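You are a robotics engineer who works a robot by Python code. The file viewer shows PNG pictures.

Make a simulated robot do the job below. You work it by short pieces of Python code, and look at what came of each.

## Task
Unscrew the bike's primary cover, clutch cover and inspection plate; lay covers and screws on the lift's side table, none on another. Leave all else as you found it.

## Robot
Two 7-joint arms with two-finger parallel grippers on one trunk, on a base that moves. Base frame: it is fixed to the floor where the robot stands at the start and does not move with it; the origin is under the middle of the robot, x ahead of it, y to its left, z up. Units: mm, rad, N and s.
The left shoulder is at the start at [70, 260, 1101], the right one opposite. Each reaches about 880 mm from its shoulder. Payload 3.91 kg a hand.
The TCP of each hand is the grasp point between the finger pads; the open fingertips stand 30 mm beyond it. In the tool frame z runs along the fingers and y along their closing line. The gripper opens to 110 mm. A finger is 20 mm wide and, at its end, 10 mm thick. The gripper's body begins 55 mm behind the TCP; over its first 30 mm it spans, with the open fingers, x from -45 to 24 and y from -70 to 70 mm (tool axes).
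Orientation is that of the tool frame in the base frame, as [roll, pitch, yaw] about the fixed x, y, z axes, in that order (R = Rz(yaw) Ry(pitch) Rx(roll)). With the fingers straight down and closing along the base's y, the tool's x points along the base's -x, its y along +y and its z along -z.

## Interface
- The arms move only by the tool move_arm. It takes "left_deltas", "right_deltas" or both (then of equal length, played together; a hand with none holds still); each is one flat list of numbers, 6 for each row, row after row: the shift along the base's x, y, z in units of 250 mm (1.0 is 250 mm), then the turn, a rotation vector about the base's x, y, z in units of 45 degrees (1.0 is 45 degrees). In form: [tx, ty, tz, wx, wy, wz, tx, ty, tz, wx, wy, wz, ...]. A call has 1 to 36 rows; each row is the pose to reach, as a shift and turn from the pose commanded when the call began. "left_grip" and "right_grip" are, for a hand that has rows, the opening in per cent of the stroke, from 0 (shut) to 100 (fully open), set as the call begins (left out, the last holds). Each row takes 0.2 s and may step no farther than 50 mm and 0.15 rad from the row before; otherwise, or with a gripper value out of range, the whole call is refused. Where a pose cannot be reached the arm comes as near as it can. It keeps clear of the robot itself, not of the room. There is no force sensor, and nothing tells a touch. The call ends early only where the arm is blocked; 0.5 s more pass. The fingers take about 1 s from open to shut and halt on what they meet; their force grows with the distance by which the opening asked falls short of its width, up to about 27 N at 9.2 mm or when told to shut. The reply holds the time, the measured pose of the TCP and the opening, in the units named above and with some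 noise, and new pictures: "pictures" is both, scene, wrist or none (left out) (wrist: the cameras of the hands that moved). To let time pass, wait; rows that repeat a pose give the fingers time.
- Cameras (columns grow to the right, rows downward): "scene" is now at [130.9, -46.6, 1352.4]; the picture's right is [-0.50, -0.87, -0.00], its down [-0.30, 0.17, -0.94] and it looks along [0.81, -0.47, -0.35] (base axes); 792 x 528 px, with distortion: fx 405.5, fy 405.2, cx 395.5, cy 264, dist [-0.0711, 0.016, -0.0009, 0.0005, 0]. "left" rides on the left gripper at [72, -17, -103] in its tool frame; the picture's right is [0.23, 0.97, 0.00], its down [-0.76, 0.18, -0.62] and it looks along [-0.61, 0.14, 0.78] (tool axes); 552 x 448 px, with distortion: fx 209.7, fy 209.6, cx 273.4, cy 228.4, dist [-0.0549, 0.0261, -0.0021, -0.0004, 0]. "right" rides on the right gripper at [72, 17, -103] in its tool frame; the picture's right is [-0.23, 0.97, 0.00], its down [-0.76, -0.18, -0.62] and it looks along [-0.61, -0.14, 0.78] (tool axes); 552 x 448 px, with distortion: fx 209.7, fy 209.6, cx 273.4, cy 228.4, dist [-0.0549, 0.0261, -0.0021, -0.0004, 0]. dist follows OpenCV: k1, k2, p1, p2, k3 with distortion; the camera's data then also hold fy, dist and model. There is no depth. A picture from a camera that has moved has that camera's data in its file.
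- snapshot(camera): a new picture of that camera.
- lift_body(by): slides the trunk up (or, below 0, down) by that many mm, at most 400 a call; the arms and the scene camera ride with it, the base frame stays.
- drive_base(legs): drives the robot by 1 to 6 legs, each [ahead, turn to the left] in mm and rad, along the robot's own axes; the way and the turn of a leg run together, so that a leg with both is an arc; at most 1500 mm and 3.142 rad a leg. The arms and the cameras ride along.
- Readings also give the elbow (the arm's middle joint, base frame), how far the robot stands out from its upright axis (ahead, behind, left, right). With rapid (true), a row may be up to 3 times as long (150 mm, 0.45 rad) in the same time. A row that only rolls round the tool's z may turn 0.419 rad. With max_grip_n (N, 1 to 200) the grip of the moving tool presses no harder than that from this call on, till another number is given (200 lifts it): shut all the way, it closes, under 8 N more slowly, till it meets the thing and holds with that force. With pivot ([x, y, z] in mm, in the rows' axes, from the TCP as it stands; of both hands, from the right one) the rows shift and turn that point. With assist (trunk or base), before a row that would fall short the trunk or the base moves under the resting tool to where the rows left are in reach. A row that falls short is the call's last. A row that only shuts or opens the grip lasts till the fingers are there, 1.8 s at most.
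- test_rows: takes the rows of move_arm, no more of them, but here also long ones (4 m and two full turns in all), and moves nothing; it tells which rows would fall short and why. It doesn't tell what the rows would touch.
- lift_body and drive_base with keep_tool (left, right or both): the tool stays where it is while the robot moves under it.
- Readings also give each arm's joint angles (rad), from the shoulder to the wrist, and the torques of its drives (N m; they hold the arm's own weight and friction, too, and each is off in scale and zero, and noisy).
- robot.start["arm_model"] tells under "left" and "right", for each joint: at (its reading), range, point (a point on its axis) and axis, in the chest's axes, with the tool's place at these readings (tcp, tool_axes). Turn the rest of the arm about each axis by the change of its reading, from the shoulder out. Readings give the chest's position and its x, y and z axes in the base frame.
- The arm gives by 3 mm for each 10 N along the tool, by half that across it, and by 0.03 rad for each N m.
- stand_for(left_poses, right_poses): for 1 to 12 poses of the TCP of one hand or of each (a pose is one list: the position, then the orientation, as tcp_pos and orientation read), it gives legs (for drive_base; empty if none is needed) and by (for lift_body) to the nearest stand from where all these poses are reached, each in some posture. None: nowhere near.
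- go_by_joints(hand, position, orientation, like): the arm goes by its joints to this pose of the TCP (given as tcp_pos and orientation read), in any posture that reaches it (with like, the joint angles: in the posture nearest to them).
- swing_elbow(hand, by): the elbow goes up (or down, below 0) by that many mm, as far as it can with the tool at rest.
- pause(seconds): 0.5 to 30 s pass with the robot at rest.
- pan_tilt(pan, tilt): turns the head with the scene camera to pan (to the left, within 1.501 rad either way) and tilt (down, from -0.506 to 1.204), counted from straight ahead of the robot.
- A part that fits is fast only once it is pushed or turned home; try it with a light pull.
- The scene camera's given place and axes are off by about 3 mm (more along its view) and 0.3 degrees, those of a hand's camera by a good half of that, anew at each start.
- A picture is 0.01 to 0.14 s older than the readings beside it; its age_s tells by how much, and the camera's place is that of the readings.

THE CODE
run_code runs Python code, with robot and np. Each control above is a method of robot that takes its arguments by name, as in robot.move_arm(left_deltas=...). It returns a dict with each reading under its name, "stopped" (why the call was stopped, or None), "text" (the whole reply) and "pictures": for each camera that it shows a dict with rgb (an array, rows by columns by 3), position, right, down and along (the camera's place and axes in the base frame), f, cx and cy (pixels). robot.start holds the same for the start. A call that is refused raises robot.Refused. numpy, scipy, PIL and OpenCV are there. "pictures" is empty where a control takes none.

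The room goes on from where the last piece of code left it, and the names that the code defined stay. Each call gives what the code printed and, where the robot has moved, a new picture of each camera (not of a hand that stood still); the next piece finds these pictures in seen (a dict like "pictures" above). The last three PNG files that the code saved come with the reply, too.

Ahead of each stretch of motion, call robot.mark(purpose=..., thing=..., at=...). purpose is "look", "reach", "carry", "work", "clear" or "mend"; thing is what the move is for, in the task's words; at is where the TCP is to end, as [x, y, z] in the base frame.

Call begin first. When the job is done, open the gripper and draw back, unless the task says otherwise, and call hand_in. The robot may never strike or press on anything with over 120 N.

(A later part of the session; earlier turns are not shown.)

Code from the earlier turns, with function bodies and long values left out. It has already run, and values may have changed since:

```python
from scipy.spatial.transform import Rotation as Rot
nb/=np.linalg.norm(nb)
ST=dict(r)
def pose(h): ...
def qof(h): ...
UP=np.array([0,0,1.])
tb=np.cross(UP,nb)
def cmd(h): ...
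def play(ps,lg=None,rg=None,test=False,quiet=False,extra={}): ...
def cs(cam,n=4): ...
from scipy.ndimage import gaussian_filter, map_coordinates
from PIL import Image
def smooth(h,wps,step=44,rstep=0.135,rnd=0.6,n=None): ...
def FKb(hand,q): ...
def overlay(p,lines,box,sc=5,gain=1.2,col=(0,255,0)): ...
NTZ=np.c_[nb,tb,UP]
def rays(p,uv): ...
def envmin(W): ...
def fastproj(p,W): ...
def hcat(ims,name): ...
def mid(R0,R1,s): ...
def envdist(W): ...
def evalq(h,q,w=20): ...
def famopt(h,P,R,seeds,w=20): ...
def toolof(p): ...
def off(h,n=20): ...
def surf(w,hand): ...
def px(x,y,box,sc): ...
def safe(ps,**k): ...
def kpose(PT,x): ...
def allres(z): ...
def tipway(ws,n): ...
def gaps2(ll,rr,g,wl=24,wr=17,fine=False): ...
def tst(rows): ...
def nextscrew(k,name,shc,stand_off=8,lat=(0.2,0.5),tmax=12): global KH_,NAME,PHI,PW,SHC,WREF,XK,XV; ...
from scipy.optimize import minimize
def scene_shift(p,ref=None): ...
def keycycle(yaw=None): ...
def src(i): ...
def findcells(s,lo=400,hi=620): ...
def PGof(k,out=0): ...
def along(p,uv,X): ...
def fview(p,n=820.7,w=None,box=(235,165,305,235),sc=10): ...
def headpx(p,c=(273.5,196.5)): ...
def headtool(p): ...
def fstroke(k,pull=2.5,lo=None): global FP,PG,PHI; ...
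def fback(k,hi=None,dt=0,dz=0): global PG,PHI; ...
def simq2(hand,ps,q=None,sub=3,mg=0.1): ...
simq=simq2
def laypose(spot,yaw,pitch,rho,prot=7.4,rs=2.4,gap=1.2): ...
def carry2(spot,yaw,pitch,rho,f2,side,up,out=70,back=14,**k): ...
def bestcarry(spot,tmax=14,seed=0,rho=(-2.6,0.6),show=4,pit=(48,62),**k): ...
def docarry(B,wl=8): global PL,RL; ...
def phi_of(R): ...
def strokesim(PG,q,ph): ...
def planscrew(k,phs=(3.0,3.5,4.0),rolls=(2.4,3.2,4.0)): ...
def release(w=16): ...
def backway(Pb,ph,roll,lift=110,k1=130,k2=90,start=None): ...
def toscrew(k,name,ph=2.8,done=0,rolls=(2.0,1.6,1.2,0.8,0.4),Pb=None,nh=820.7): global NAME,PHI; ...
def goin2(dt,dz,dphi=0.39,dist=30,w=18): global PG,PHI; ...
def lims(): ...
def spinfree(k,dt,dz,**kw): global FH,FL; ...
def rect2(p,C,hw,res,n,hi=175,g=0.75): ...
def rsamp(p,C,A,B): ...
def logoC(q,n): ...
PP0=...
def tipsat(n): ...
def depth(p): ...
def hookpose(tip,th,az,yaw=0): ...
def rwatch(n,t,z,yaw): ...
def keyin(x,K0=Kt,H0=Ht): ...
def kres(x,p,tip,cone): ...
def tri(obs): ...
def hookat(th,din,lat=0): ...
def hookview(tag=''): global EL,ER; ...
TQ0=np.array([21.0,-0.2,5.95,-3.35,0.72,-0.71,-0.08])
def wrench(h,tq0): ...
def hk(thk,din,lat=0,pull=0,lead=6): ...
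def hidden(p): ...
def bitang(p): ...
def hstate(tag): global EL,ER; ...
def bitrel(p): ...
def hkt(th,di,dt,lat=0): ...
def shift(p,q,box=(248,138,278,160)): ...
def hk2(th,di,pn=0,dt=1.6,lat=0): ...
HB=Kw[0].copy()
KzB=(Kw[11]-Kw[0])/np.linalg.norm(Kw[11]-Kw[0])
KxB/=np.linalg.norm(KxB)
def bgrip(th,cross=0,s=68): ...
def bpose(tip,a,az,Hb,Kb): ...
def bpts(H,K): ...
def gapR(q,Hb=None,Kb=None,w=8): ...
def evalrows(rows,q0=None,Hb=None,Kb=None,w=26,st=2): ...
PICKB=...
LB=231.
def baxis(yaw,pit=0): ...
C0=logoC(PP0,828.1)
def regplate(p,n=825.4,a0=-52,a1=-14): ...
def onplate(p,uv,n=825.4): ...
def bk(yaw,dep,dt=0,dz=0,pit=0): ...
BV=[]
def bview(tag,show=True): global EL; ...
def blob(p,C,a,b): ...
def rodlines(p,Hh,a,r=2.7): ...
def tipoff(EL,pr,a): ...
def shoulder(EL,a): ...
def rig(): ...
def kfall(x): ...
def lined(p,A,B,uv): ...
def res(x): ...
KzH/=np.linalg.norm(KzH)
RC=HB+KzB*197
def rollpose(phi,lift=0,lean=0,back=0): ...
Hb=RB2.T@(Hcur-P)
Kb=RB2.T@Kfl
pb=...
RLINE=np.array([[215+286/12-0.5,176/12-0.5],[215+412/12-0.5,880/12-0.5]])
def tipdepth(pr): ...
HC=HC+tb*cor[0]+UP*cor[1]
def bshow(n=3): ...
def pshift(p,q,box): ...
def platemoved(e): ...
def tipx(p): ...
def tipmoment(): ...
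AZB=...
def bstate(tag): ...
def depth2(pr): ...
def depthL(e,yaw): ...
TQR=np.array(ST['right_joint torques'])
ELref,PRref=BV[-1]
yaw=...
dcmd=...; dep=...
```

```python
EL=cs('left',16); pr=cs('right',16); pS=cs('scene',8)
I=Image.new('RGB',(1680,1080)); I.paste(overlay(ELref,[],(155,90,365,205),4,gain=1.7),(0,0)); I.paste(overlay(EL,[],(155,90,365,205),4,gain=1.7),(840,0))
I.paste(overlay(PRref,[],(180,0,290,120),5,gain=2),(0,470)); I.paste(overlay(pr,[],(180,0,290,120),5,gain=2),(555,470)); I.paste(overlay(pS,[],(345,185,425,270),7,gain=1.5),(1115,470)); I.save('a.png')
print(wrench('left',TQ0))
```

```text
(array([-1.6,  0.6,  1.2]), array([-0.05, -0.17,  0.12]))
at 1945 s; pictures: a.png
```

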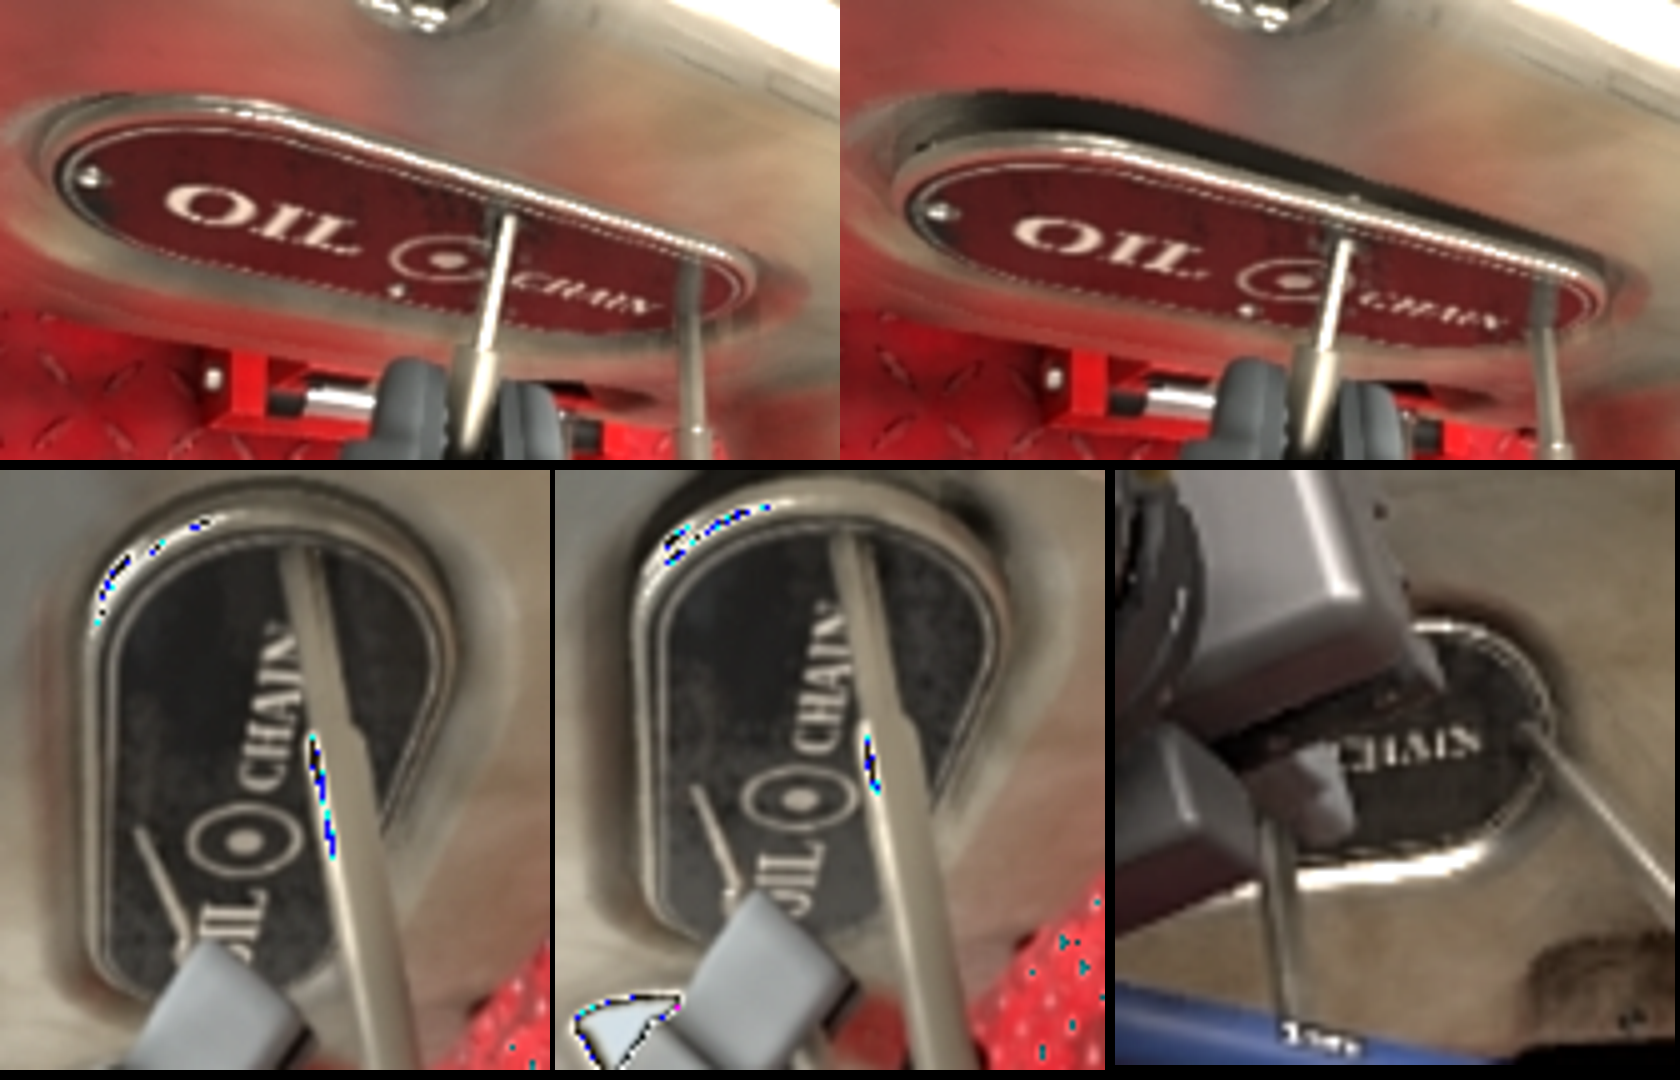

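```python
def bk2(yaw,out,dep,dz):
    P,R=bk(yaw,dep,-0.6,dz); return P-nb*out,R
robot.mark(purpose='work',thing='draw the inspection plate out along the guide pin',at=[float(v) for v in bk2(9.7,8,0,-2.3)[0]])
safe({'right':[bk2(9.7,o,0,-o*0.28) for o in(2.5,5.5,8)]}); E1=cs('left',8); R1=cs('right',6); print(wrench('left',TQ0),wrench('right',TQR))
robot.mark(purpose='clear',thing='5 mm key out of the inspection plate',at=[float(v) for v in bk2(3,8,-12,-2.3)[0]])
safe({'right':[bk2(6,8,0,-2.3),bk2(3,8,0,-2.3),bk2(3,8,-2.5,-2.3),bk2(3,8,-6,-2.3)]}); E2=cs('left',8); R2=cs('right',6); print(wrench('left',TQ0),wrench('right',TQR))
I=Image.new('RGB',(1680,1080)); I.paste(overlay(E1,[],(155,100,365,215),4,gain=1.7),(0,0)); I.paste(overlay(E2,[],(155,100,365,215),4,gain=1.7),(840,0))
I.paste(overlay(R1,[],(180,0,290,120),5,gain=2.),(0,470)); I.paste(overlay(R2,[],(180,0,290,120),5,gain=2.),(555,470)); I.paste(overlay(cs('scene',6),[],(345,185,425,270),7,gain=1.5),(1115,470)); I.save('a.png')
```

```text
(array([-1.1,  1. ,  0.1]), array([-0.12, -0.31,  0.17])) (array([-4.4, -0.7, -0.6]), array([-0.4 ,  0.32, -0.21]))
(array([1.9, 0.3, 0.3]), array([ 0.03, -0.11,  0.03])) (array([-5.1, -1.9, -1.2]), array([-0.23,  0.18, -0.45]))
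at 1947 s; pictures: scene, right, a.png
```

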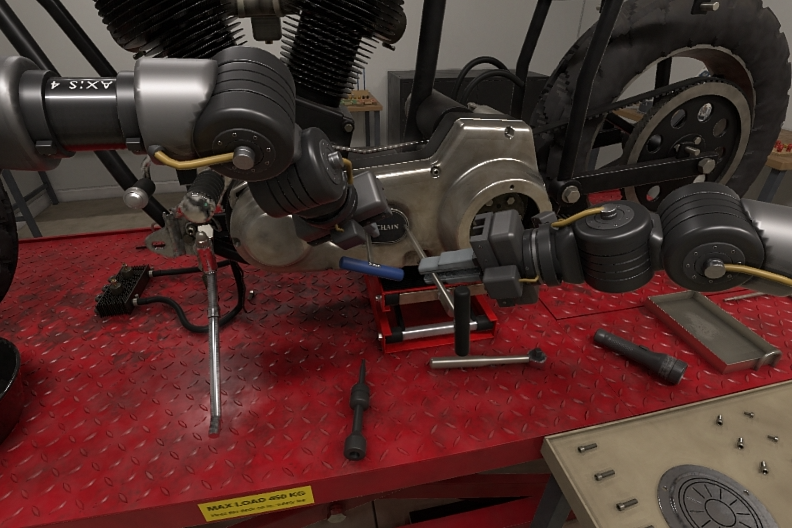

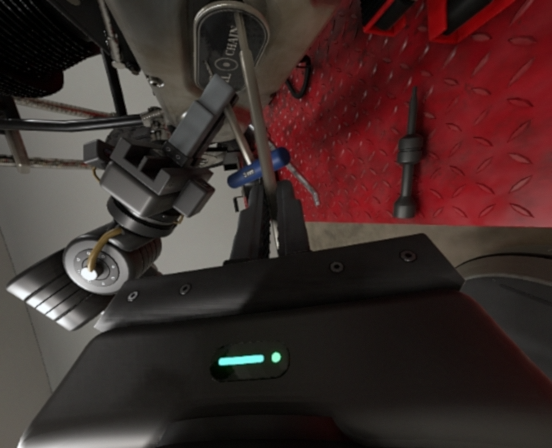

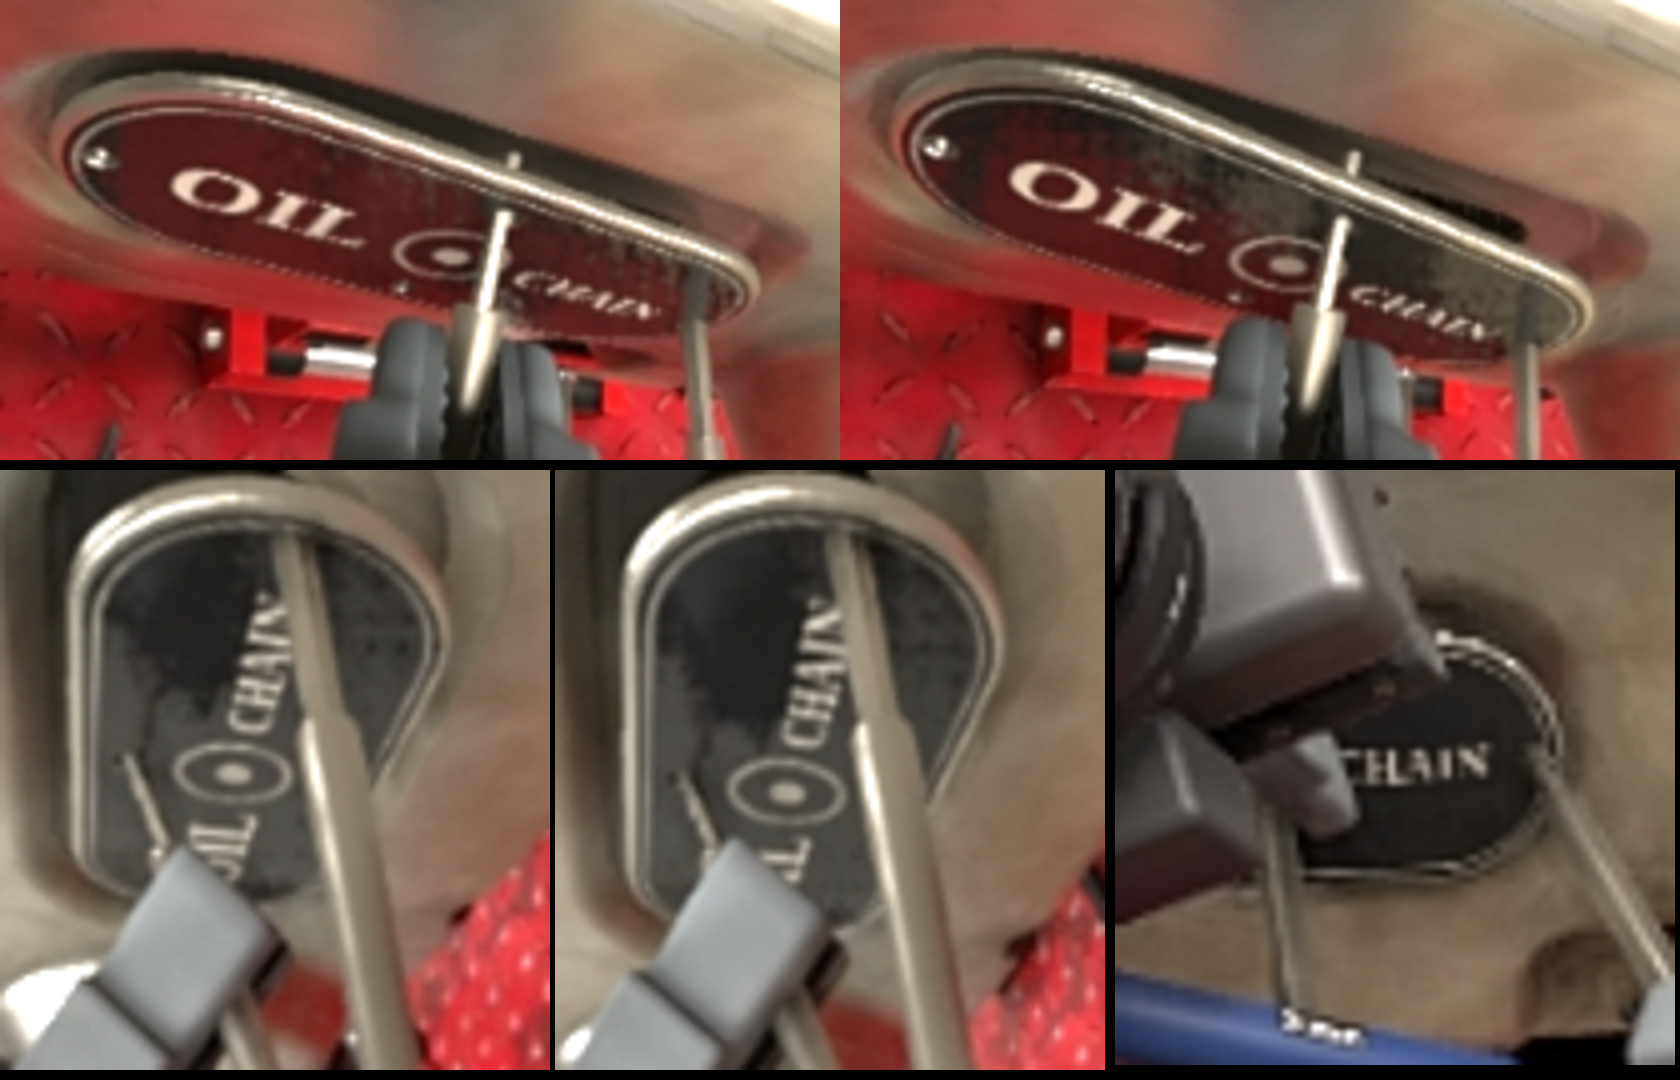

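```python
AA,BB=np.meshgrid(np.arange(-54,54,0.6),np.arange(-14,14,0.6)); TT=rsamp(PP0,C0,AA,BB).mean(-1)
def plateT(x,Cb): return Cb+NTZ@x[:3],Rot.from_rotvec(NTZ@np.radians(x[3:6])).as_matrix()
def pscore(x,p,Cb,mask=None,sg=1.5):
    C,Rp=plateT(x,Cb); W=C+AA[...,None]*(Rp@tb)+BB[...,None]*(Rp@UP); uv=fastproj(p,W); im=np.asarray(p['rgb'],np.float32)[...,1:].mean(-1)
    S=map_coordinates(im,[uv[...,1],uv[...,0]],order=1); S=gaussian_filter(S,sg*0.6)-gaussian_filter(S,9); T=gaussian_filter(TT,sg)-gaussian_filter(TT,9)
    m=np.ones(AA.shape,bool) if mask is None else mask(uv); S=S[m]-S[m].mean(); T=T[m]-T[m].mean(); return float(S@T/np.sqrt((S@S)*(T@T)))
def platepose(obs,x0,steps=(3,1.5,1.5,2,4,2)):
    x=np.array(x0,float)
    for sg in(4,2,1.3):
        f=lambda x:-np.mean([pscore(x,p,Cb,m,sg) for p,Cb,m in obs]); r=minimize(f,x,method='Nelder-Mead',options=dict(xatol=0.03,fatol=1e-4,maxfev=500,initial_simplex=np.r_[[x],x+np.diag(steps)*sg/4])); x=r.x
    return x.round(1),round(-r.fun,2)
CbL=regplate(ELref)[0]; CbR=regplate(PRref,828.1,-32,11)[0]
mL=lambda uv:np.abs(uv[...,0]-(281-(uv[...,1]-145)*0.17))>4
mR=lambda uv:(np.abs(uv[...,0]-np.interp(uv[...,1],RLINE[:,1],RLINE[:,0]))>7)&(uv[...,1]<74)
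print((CbL@NTZ).round(1),(CbR@NTZ).round(1))
for nm,ob in(('L',[(E2,CbL,mL)]),('LR',[(E2,CbL,mL),(R2,CbR,mR)])):
    print(nm,max((platepose(ob,[-10,0,-2,0,a,-6]) for a in(-6,4)),key=lambda r:r[1]))
for y in(0,-3,-6):
    P,R=bk2(y,8,-6,-2.3); q=simq('right',[(P,R)])[-1]; print(y,gapR(q,Hb,Kb).round(),np.round(evalq('right',q),2))
```

```text
[ 825.4 -493.7 1008.9] [ 828.1 -489.8 1013.1]
L (array([-5.8, -0.3, -0.3, -0.8,  4.3, -7.5]), np.float64(0.9))
LR (array([-6.2,  0. , -2.3,  1.6,  5.1, -8. ]), np.float64(0.66))
0 [41. 85. 29. 65. 38. 23.] [  0.52 129.11 275.97]
-3 [36. 76. 25. 70. 37. 20.] [  0.49 136.29 276.94]
-6 [33. 68. 22. 75. 35. 18.] [  0.47 143.53 278.13]
at 1947 s; pictures: none, as the robot has not moved
```

```python
def bk3(yaw,dep):
    a=baxis(yaw); return bpose(HC-nb*13-UP*2.3-tb*0.3+a*dep,a,AZB,Hb,Kb)
safe({'right':[bk3(0,0),bk3(-3.5,0.3),bk3(-6.5,0.5),bk3(-7.5,0.5),bk3(-8,-12),bk3(-7,-22)]}); E2=cs('left',8); R2=cs('right',6); print(wrench('left',TQ0),ST['right_gripper_width'])
print(max((platepose([(E2,CbL,mL)],[-8,0,-1,0,4,a]) for a in(-3,-10)),key=lambda r:r[1]))
I=Image.new('RGB',(1680,1080)); I.paste(overlay(E2,[],(155,100,365,215),4,gain=1.7),(0,0)); I.paste(overlay(R2,[],(180,0,290,120),5,gain=2.),(0,470)); I.paste(overlay(cs('scene',6),[],(345,185,425,270),7,gain=1.5),(600,470)); I.save('a.png')
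```

```text
(array([0.3, 0.7, 0.7]), array([-0.08, -0.12, -0.03])) 7.4
(array([-5.6,  0.1, -4.5,  4.4, -0.9, -5.7]), np.float64(0.88))
at 1949 s; pictures: scene, right, a.png
```

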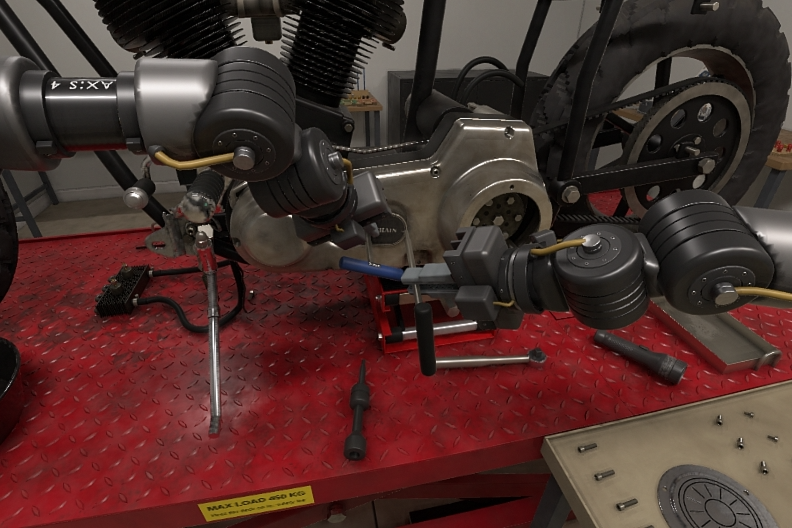

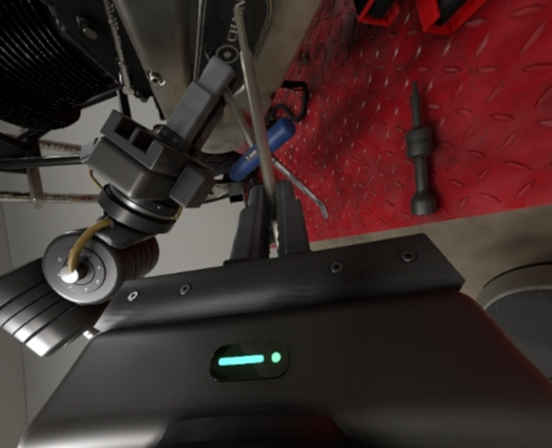

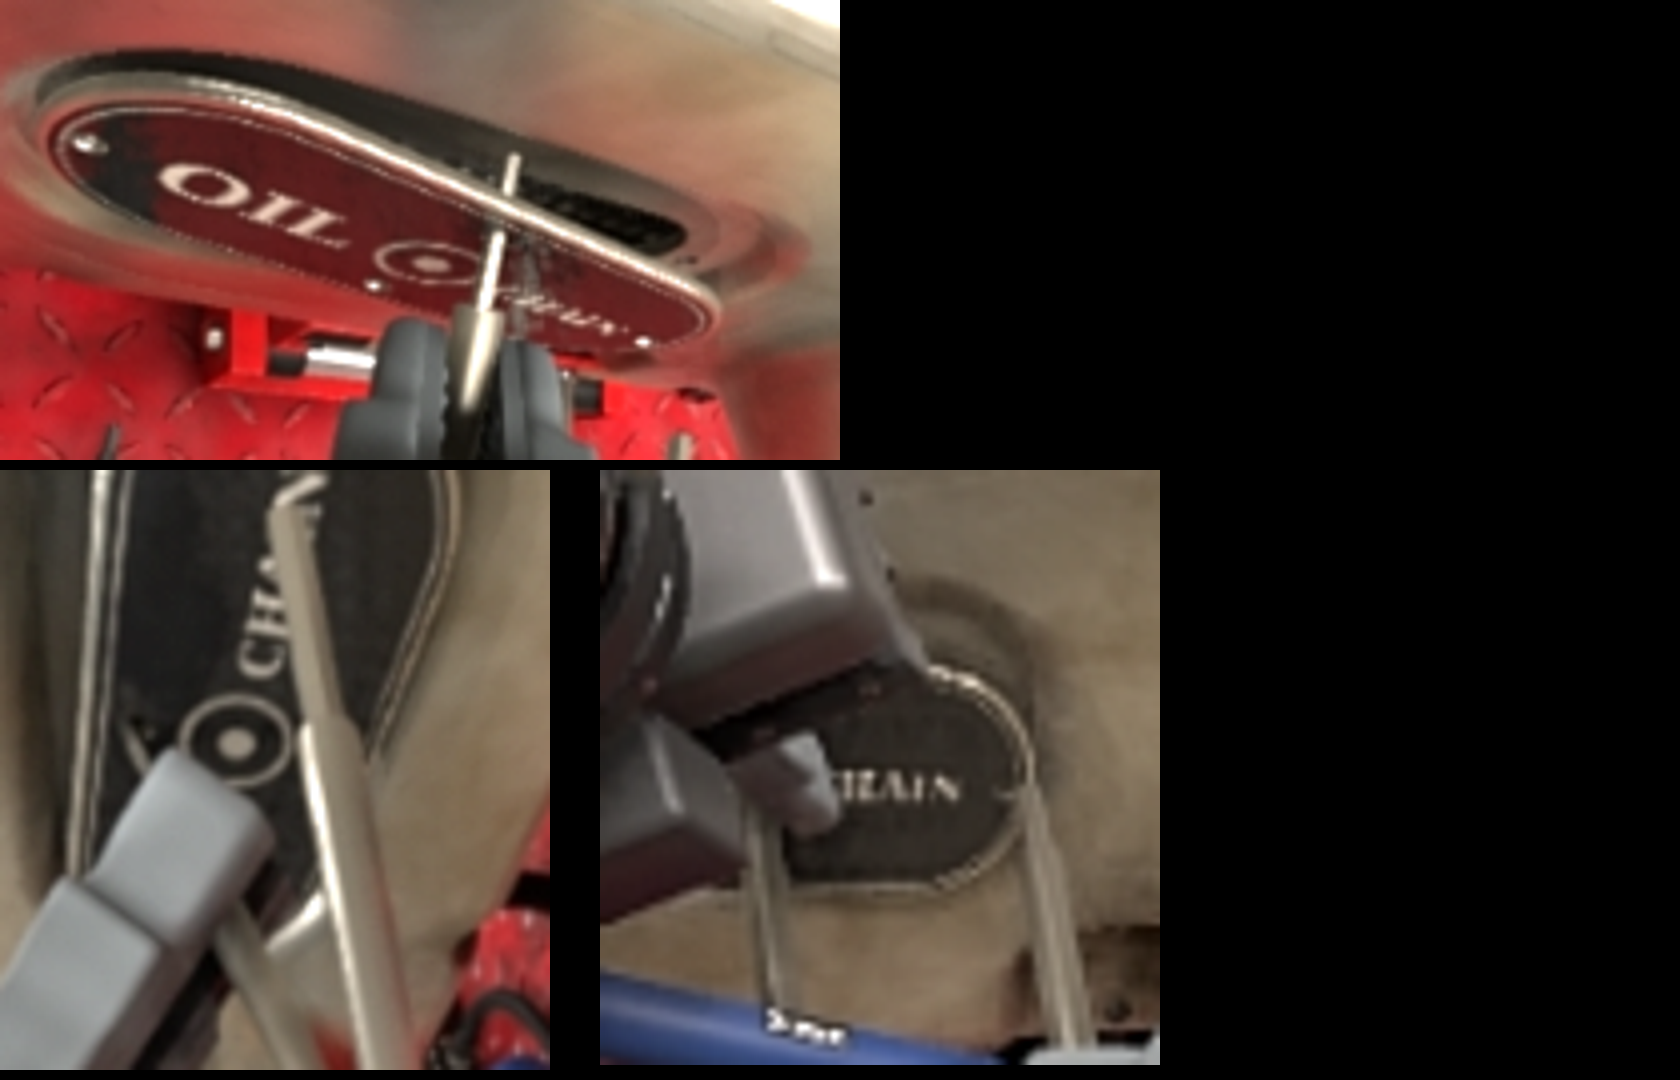

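```python
BACK=21; HB2=HB-KzH*BACK+tb*0.5; E_=HB2+KxB*44
def flippose(r,az,lift=0,back=0):
    """key rolled r (90 upright, 180 flat again), hand leaning az to the right"""
    f=np.radians(180-r); H=E_-KxB*(44*np.cos(f)-(5*np.sin(f)*np.cos(f)))+UP*(44*np.sin(f)+7*abs(np.cos(f))-7+lift); k=RC+UP*(lift-1.3)-H; k/=np.linalg.norm(k)
    return bpose(H+k*(LB-back),k,az,Hb,Kb)
for az in(50,60,70,80):
    P,R=flippose(az+25,az); W_=surf(8,'right')@R.T+P; b=famopt('right',P,R,[qof('right'),PICKB['q'],[1.2,0.5,-1.3,1.8,-0.5,-0.3,-0.6]]); print(az,'lowest',(W_[W_[:,2].argmin()]@NTZ).round(),{k:round(v.min()) for k,v in envdist(W_).items() if v.min()<25 and k!='deck'},b)
for r,az in((100,55),(120,45),(140,35),(160,22),(180,10),(180,0)):
    P,R=flippose(r,az,-2); W_=surf(9,'right')@R.T+P; print(r,az,'lowest',(W_[W_[:,2].argmin()]@NTZ).round(),{k:round(v.min()) for k,v in envdist(W_).items() if v.min()<25 and k!='deck'},'tips n',(W_[W_[:,2]<750]@nb).max().round() if (W_[:,2]<750).any() else None)
rr=rays(pb,np.array([px(617-420,470,(200,0),3)]))[0]; o=np.array(pb['position']); print('ratchet handle',((o+rr*(733-o[2])/rr[2])@NTZ).round())
```

```text
50 lowest [ 639. -702.  738.] {} (np.float64(0.45), np.float64(0.73), 65, 67, array([ 0.89,  0.6 , -0.93,  1.74, -0.74, -0.49, -0.77]))
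60 lowest [ 642. -702.  726.] {} (np.float64(0.29), np.float64(0.81), 47, 43, array([ 0.81,  0.62, -0.88,  1.7 , -0.6 , -0.3 , -0.82]))
70 lowest [ 646. -701.  715.] {} (np.float64(0.11), np.float64(0.88), 22, 16, array([ 0.7 ,  0.6 , -0.77,  1.63, -0.55, -0.12, -0.87]))
80 lowest [ 649. -697.  706.] {} (np.float64(-0.08), np.float64(0.87), -7, -12, array([ 0.59,  0.53, -0.59,  1.54, -0.59,  0.06, -0.93]))
100 55 lowest [ 644. -716.  729.] {} tips n 750.0
120 45 lowest [ 646. -734.  738.] {} tips n 751.0
140 35 lowest [ 736. -686.  737.] {} tips n 752.0
160 22 lowest [ 737. -696.  732.] {} tips n 752.0
180 10 lowest [ 737. -702.  726.] {} tips n 752.0
180 0 lowest [ 737. -695.  728.] {} tips n 753.0
ratchet handle [ 774. -700.  733.]
at 1949 s; pictures: none, as the robot has not moved
```

```python
A1=flippose(78,53,18,60); A2=flippose(78,53,12); rowsF=[flippose(r,az,-2) for r,az in((88,51),(100,48),(112,44),(125,39),(138,33),(151,26),(164,18),(174,11),(180,7))]
P0,R0=cmd('right'); out=[]; rng=np.random.default_rng(3)
for it in range(16):
    w=[(P0-nb*rng.uniform(25,45)-tb*rng.uniform(35,60)-UP*rng.uniform(10,40),mid(R0,A1[1],0.3)),(A1[0]+UP*rng.uniform(40,90)-nb*rng.uniform(15,45),A1[1]),A1,A2]
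    rows=smooth('right',w,rnd=0.5); al=rows+[flippose(78,53,0)]+rowsF; Q,E,G,er=evalrows(al,None,Hb,Kb,w=8); ke=np.array([(envmin(bpts(P+R@Hb,R@Kb)[0])-bpts(P+R@Hb,R@Kb)[1]).min() for P,R in rows])
    out.append((min(E[:,0].min(),E[:,1].min()/120,E[:,2].min()/120,G[1:,[0,1,2,4,5]].min()/60,ke[:-3].min()/60),E.min(0),G.min(0),ke,Q[len(rows)],rows,min(FKb('right',q)[2][3][2] for q in Q)))
out.sort(key=lambda x:-x[0])
for o in out[:2]: print(round(o[0],2),o[1].round(2),o[2].round(),o[3].round(),o[4].round(2),round(o[6]))
rows=out[0][5]; print(tst(rows+[flippose(78,53,0)]+rowsF))
if out[0][0]>0.25 and tst(rows+[flippose(78,53,0)]+rowsF)=='ok':
    robot.mark(purpose='carry',thing='5 mm key back to its place',at=[float(v) for v in rowsF[-1][0]])
    safe({'right':rows}); T0=np.array(ST['right_joint torques']); pa,_=off('right',8); pS=cs('scene',6); Pt,Rt=toolof(pa); H_=Pt+Rt@Hb; kl=[[H_,Pt+Rt@(Hb+Kb[:,2]*231)],[H_+Rt@Kb[:,0]*45,H_-Rt@Kb[:,0]*45]]
    hcat([overlay(pa,kl,(170,0,390,290),3,gain=1.5),overlay(pS,kl,(420,290,580,440),6,gain=1.4)],'a.png'); print(ST['right_elbow'] if 'right_elbow' in ST else '',qof('right').round(2))
```

```text
0.27 [ 0.27 84.36 60.44] [ 74. 102.  56. -18.  68.  27.] [ 41.  25.  22.  33.  22.  31.  23.  -2. -34.] [ 1.39  0.69 -1.81  1.76 -0.19 -0.33 -0.46] 990
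0.26 [ 0.26 84.36 60.44] [ 72. 105.  57. -18.  70.  31.] [ 36.  18.  19.  36.  36.  36.  23.  -0. -34.] [ 1.38  0.69 -1.8   1.76 -0.19 -0.33 -0.46] 988
ok
right avg TCP [ 723.9 -669.2  787.5] - cmd [ 0.67 -1.22 -0.49]
[466.6, -915.0, 1002.6] [ 1.41  0.69 -1.81  1.76 -0.21 -0.33 -0.43]
at 1951 s; pictures: scene, right, a.png
```

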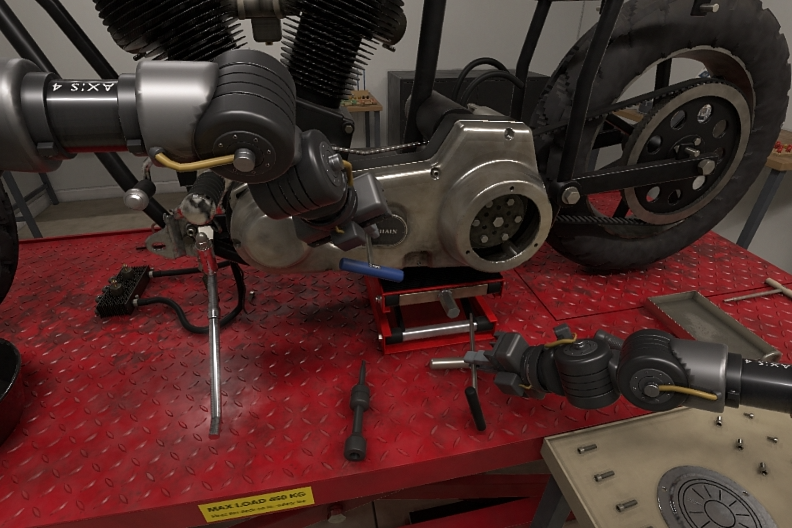

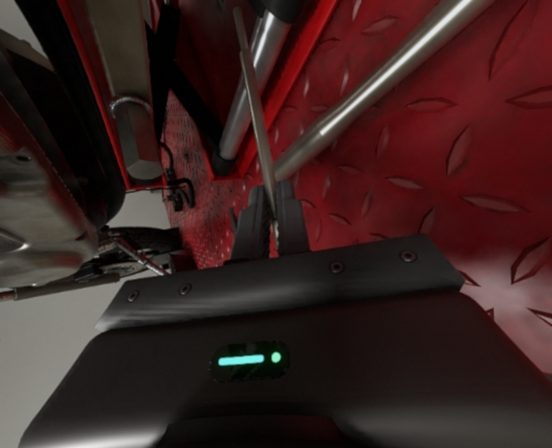

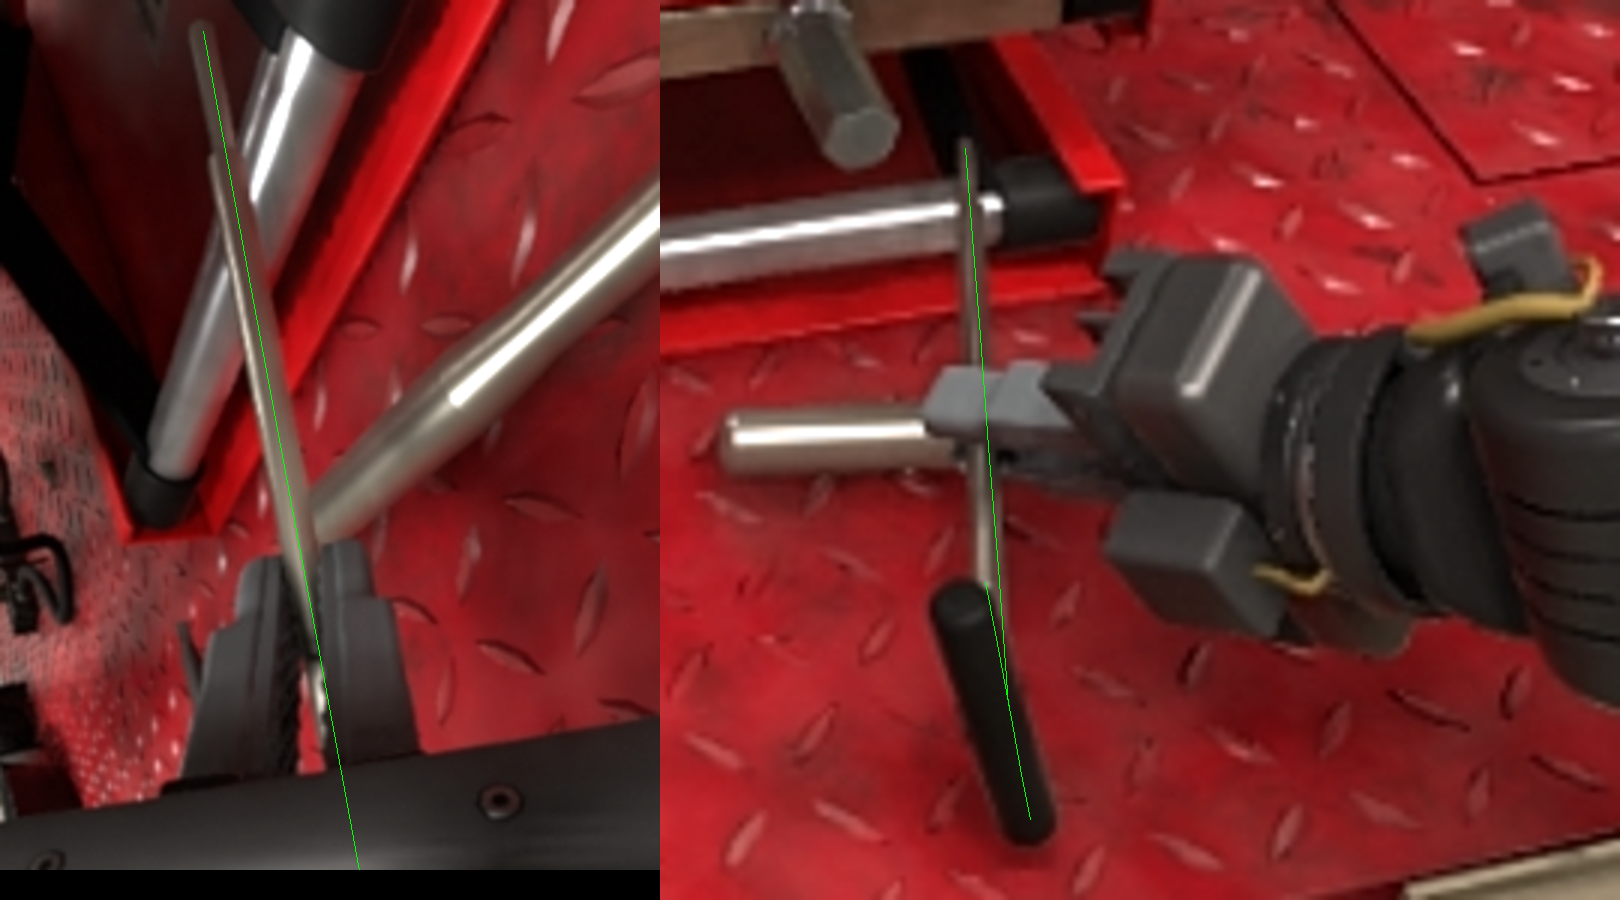

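```python
safe({'right':[flippose(78,53,4),flippose(78,53,-1),flippose(78,53,-3)]}); print(wrench('right',T0)[0])
play({'right':[cmd('right')]*2},rg=0,extra={'max_grip_n':6},quiet=True); print(ST['right_gripper_width'])
rowsF=[flippose(r,az,-3) for r,az in((88,52),(100,50),(112,47),(125,41),(138,34),(151,26),(164,18),(174,11),(180,7))]
safe({'right':rowsF[:4]}); pS1=cs('scene',4); print(ST['right_gripper_width'],wrench('right',T0)[0]); pa=cs('right',4)
hcat([overlay(pa,[],(170,0,390,290),3,gain=1.5),overlay(pS1,[],(420,290,580,440),6,gain=1.4)],'a.png')
```

```text
[ 0.5  0.7 -3.4]
8.1
8.2 [ 0.2 -3.2 -1.7]
at 1954 s; pictures: scene, right, a.png
```

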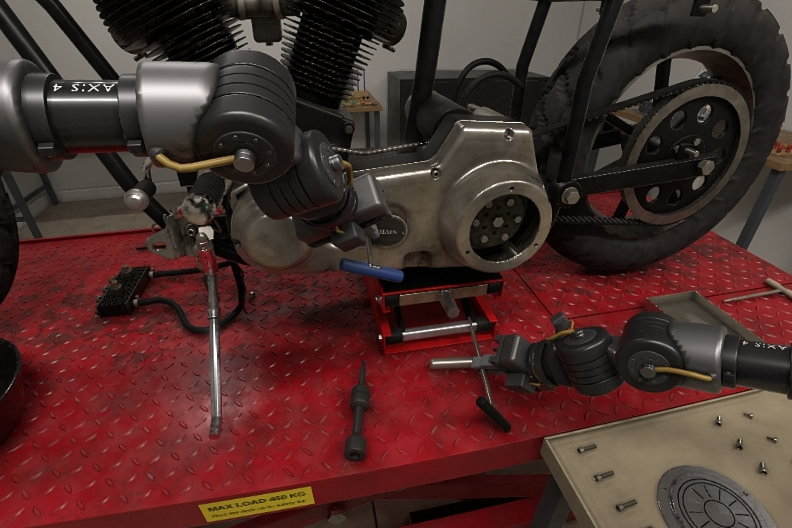

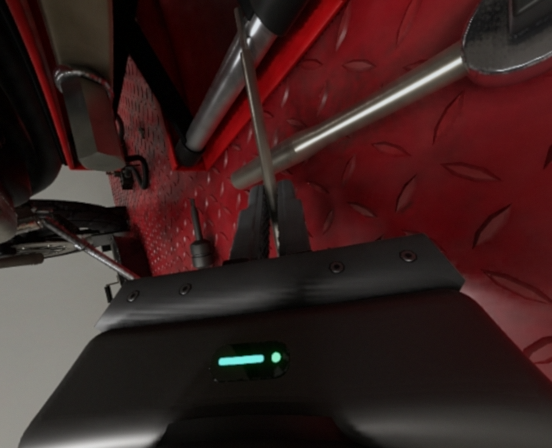

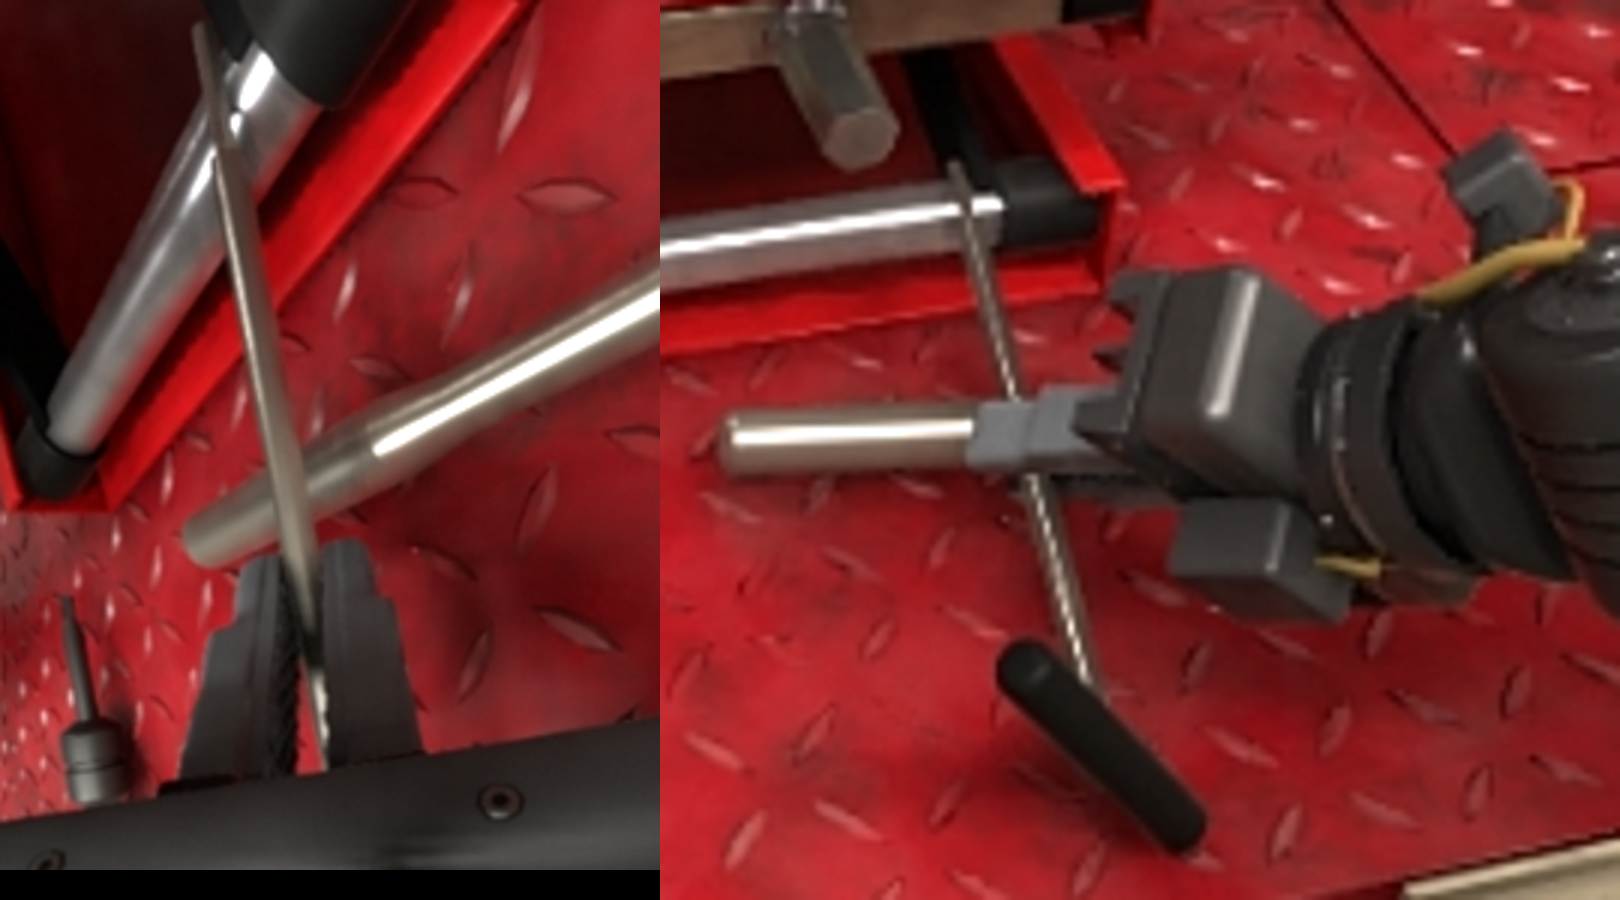

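```python
def kpose(dt,hz,az,lift=0):
    H=HB2+KxB*dt+UP*(hz+lift); k=RC+UP*(lift-1.3)-H; k/=np.linalg.norm(k); return bpose(H+k*LB,k,az,Hb,Kb)
rows1=[kpose(dt,hz,az) for dt,hz,az in((20,24,34),(20,19,27),(20,14,19),(20,9,11),(20,4,3),(20,0,-5),(20,-1,-13),(20,-1,-21),(20,-1,-29),(20,-1,-36))]
rows2=[kpose(20+24*s,min(47,62*np.sin(np.radians(99*s))+3),-36+99*s,7*min(1,3*s)) for s in np.linspace(0,1,14)[1:]]
Q,E,G,er=evalrows(rows1+rows2,None,Hb,Kb,w=8,st=1); print(E.min(0).round(2),G.min(0).round(),[round((surf(8,'right')@R.T+P)[:,2].min()) for P,R in rows1+rows2],tst(rows1+rows2))
if tst(rows1+rows2)=='ok' and E[:,2].min()>30 and E[:,1].min()>30:
    robot.mark(purpose='work',thing='turn the 5 mm key over, label up',at=[float(v) for v in rows2[-1][0]])
    if safe({'right':rows1}):
        pS1=cs('scene',3); print(ST['right_gripper_width'],wrench('right',T0)[0]); play({'right':[cmd('right')]*2},rg=0,extra={'max_grip_n':200},quiet=True)
        safe({'right':rows2}); pS=cs('scene',4); T0=np.array(ST['right_joint torques']); print(ST['right_gripper_width'],ST['right_elbow'])
        Pt,Rt=pose('right'); H_=Pt+Rt@Hb; kl=[[H_,Pt+Rt@(Hb+Kb[:,2]*231)],[H_+UP*45,H_-UP*45]]
        hcat([overlay(pS1,[],(410,290,570,440),5,gain=1.4),overlay(pS,kl,(410,290,570,440),5,gain=1.4)],'a.png')
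```

```text
[ 0.1  56.22 48.22] [107.  64.  83. -25. 256. 187.] [738, 736, 734, 733, 732, 729, 727, 726, 725, 720, 733, 740, 747, 754, 759, 760, 759, 758, 757, 757, 756, 747, 738] ok
8.1 [-5.2 -7.   7. ]
7.4 [453.4, -922.5, 979.1]
at 1961 s; pictures: scene, right, a.png
```

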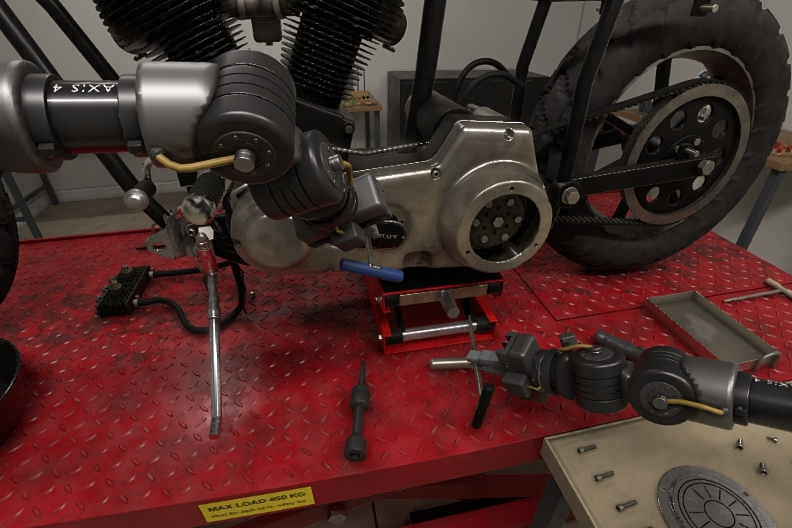

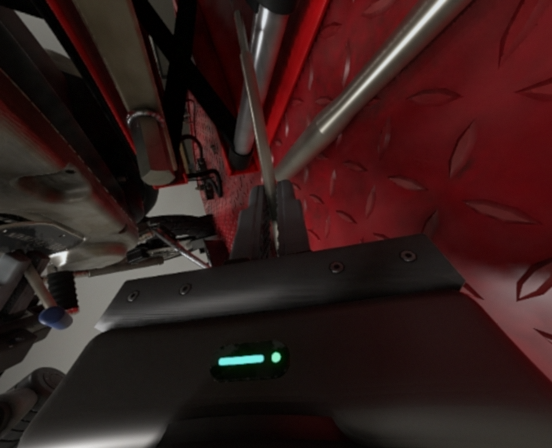

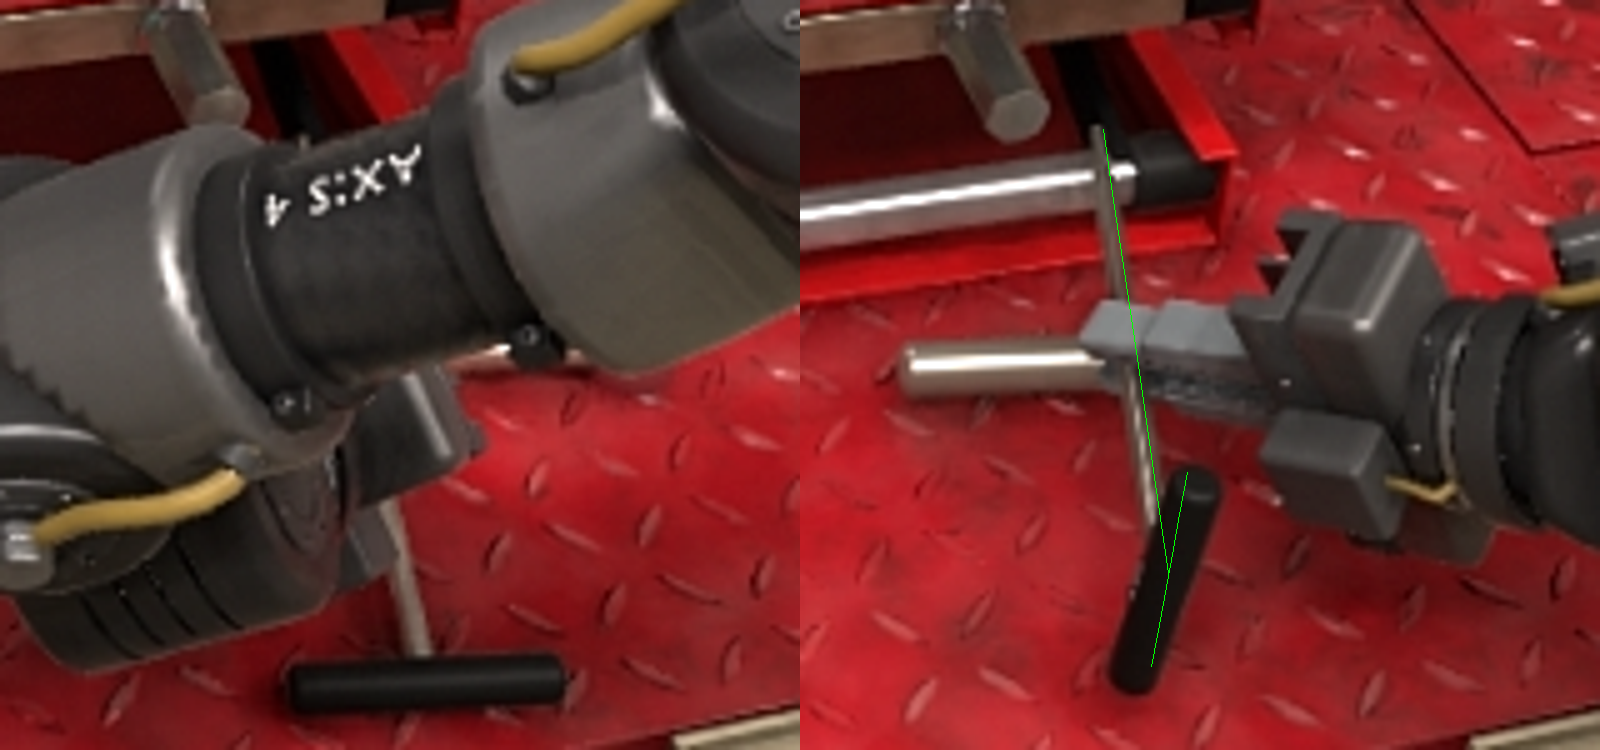

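```python
E2=cs('left',8); pS=cs('scene',6); print(wrench('left',TQ0),ST['left_gripper_width'],ST['chest position']); off('left',6)
hcat([overlay(E2,[],(130,90,390,270),4,gain=1.7),overlay(pS,[],(335,185,425,290),7,gain=1.5)],'a.png')
```

```text
(array([ 0.4, -0.2, -0. ]), array([-0.09, -0.09,  0.16])) 7.4 [169.8, -383.2, 1055.3]
left avg TCP [ 778.  -482.4 1033.4] - cmd [-0.62  1.3   1.04]
at 1961 s; pictures: a.png
```

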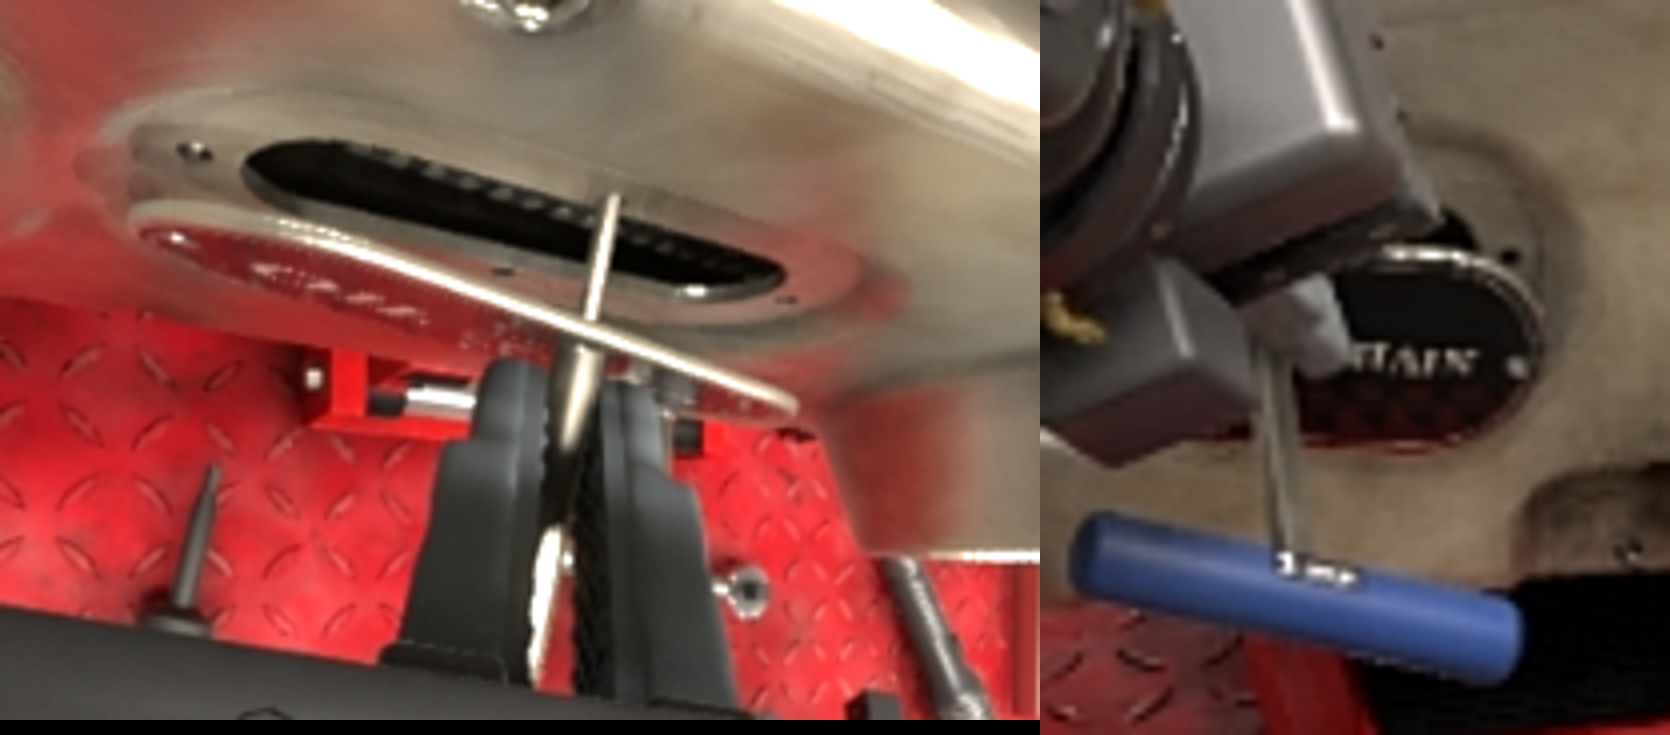

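```python
rows3=[kpose(44,44,62),kpose(44,41,60),kpose(43,39,58)]
rows4=[kpose(dt,hz,az) for dt,hz,az in((34,37,55),(24,33,50),(16,27,43),(9,20,35),(4,13,27),(1,6,19),(0,1,12),(0,-1.5,7))]
print([round((surf(9,'right')@R.T+P)[:,2].min()) for P,R in rows3+rows4])
safe({'right':rows3[:2]}); play({'right':[cmd('right')]*2},rg=0,extra={'max_grip_n':3.5},quiet=True); print(ST['right_gripper_width'],wrench('right',T0)[0])
safe({'right':rows3[2:]+rows4[:3]}); pS1=cs('scene',4); print(ST['right_gripper_width'],wrench('right',T0)[0])
im=np.asarray(pS1['rgb'],np.float32)[385:445,455:535]; yy,xx=np.nonzero((im.max(-1)<62)&(im[...,0]<1.35*im[...,1]+6)); slope=np.polyfit(yy,xx,1)[0]; print('handle leans',slope)
if slope<-0.35: safe({'right':rows4[3:]}); print(ST['right_gripper_width'])
pS=cs('scene',4); hcat([overlay(pS1,[],(410,290,570,440),5,gain=1.4),overlay(pS,[[HB,HB+KzB*231],[HB-KxB*45,HB+KxB*45]],(410,290,570,440),5,gain=1.4)],'a.png')
```

```text
[730, 729, 729, 731, 732, 735, 735, 732, 729, 728, 728]
8.5 [ 2.8  1.2 -1. ]
8.3 [ 5.   1.8 -2.1]
handle leans -1.0228620761592788
8.3
at 1965 s; pictures: scene, right, a.png
```

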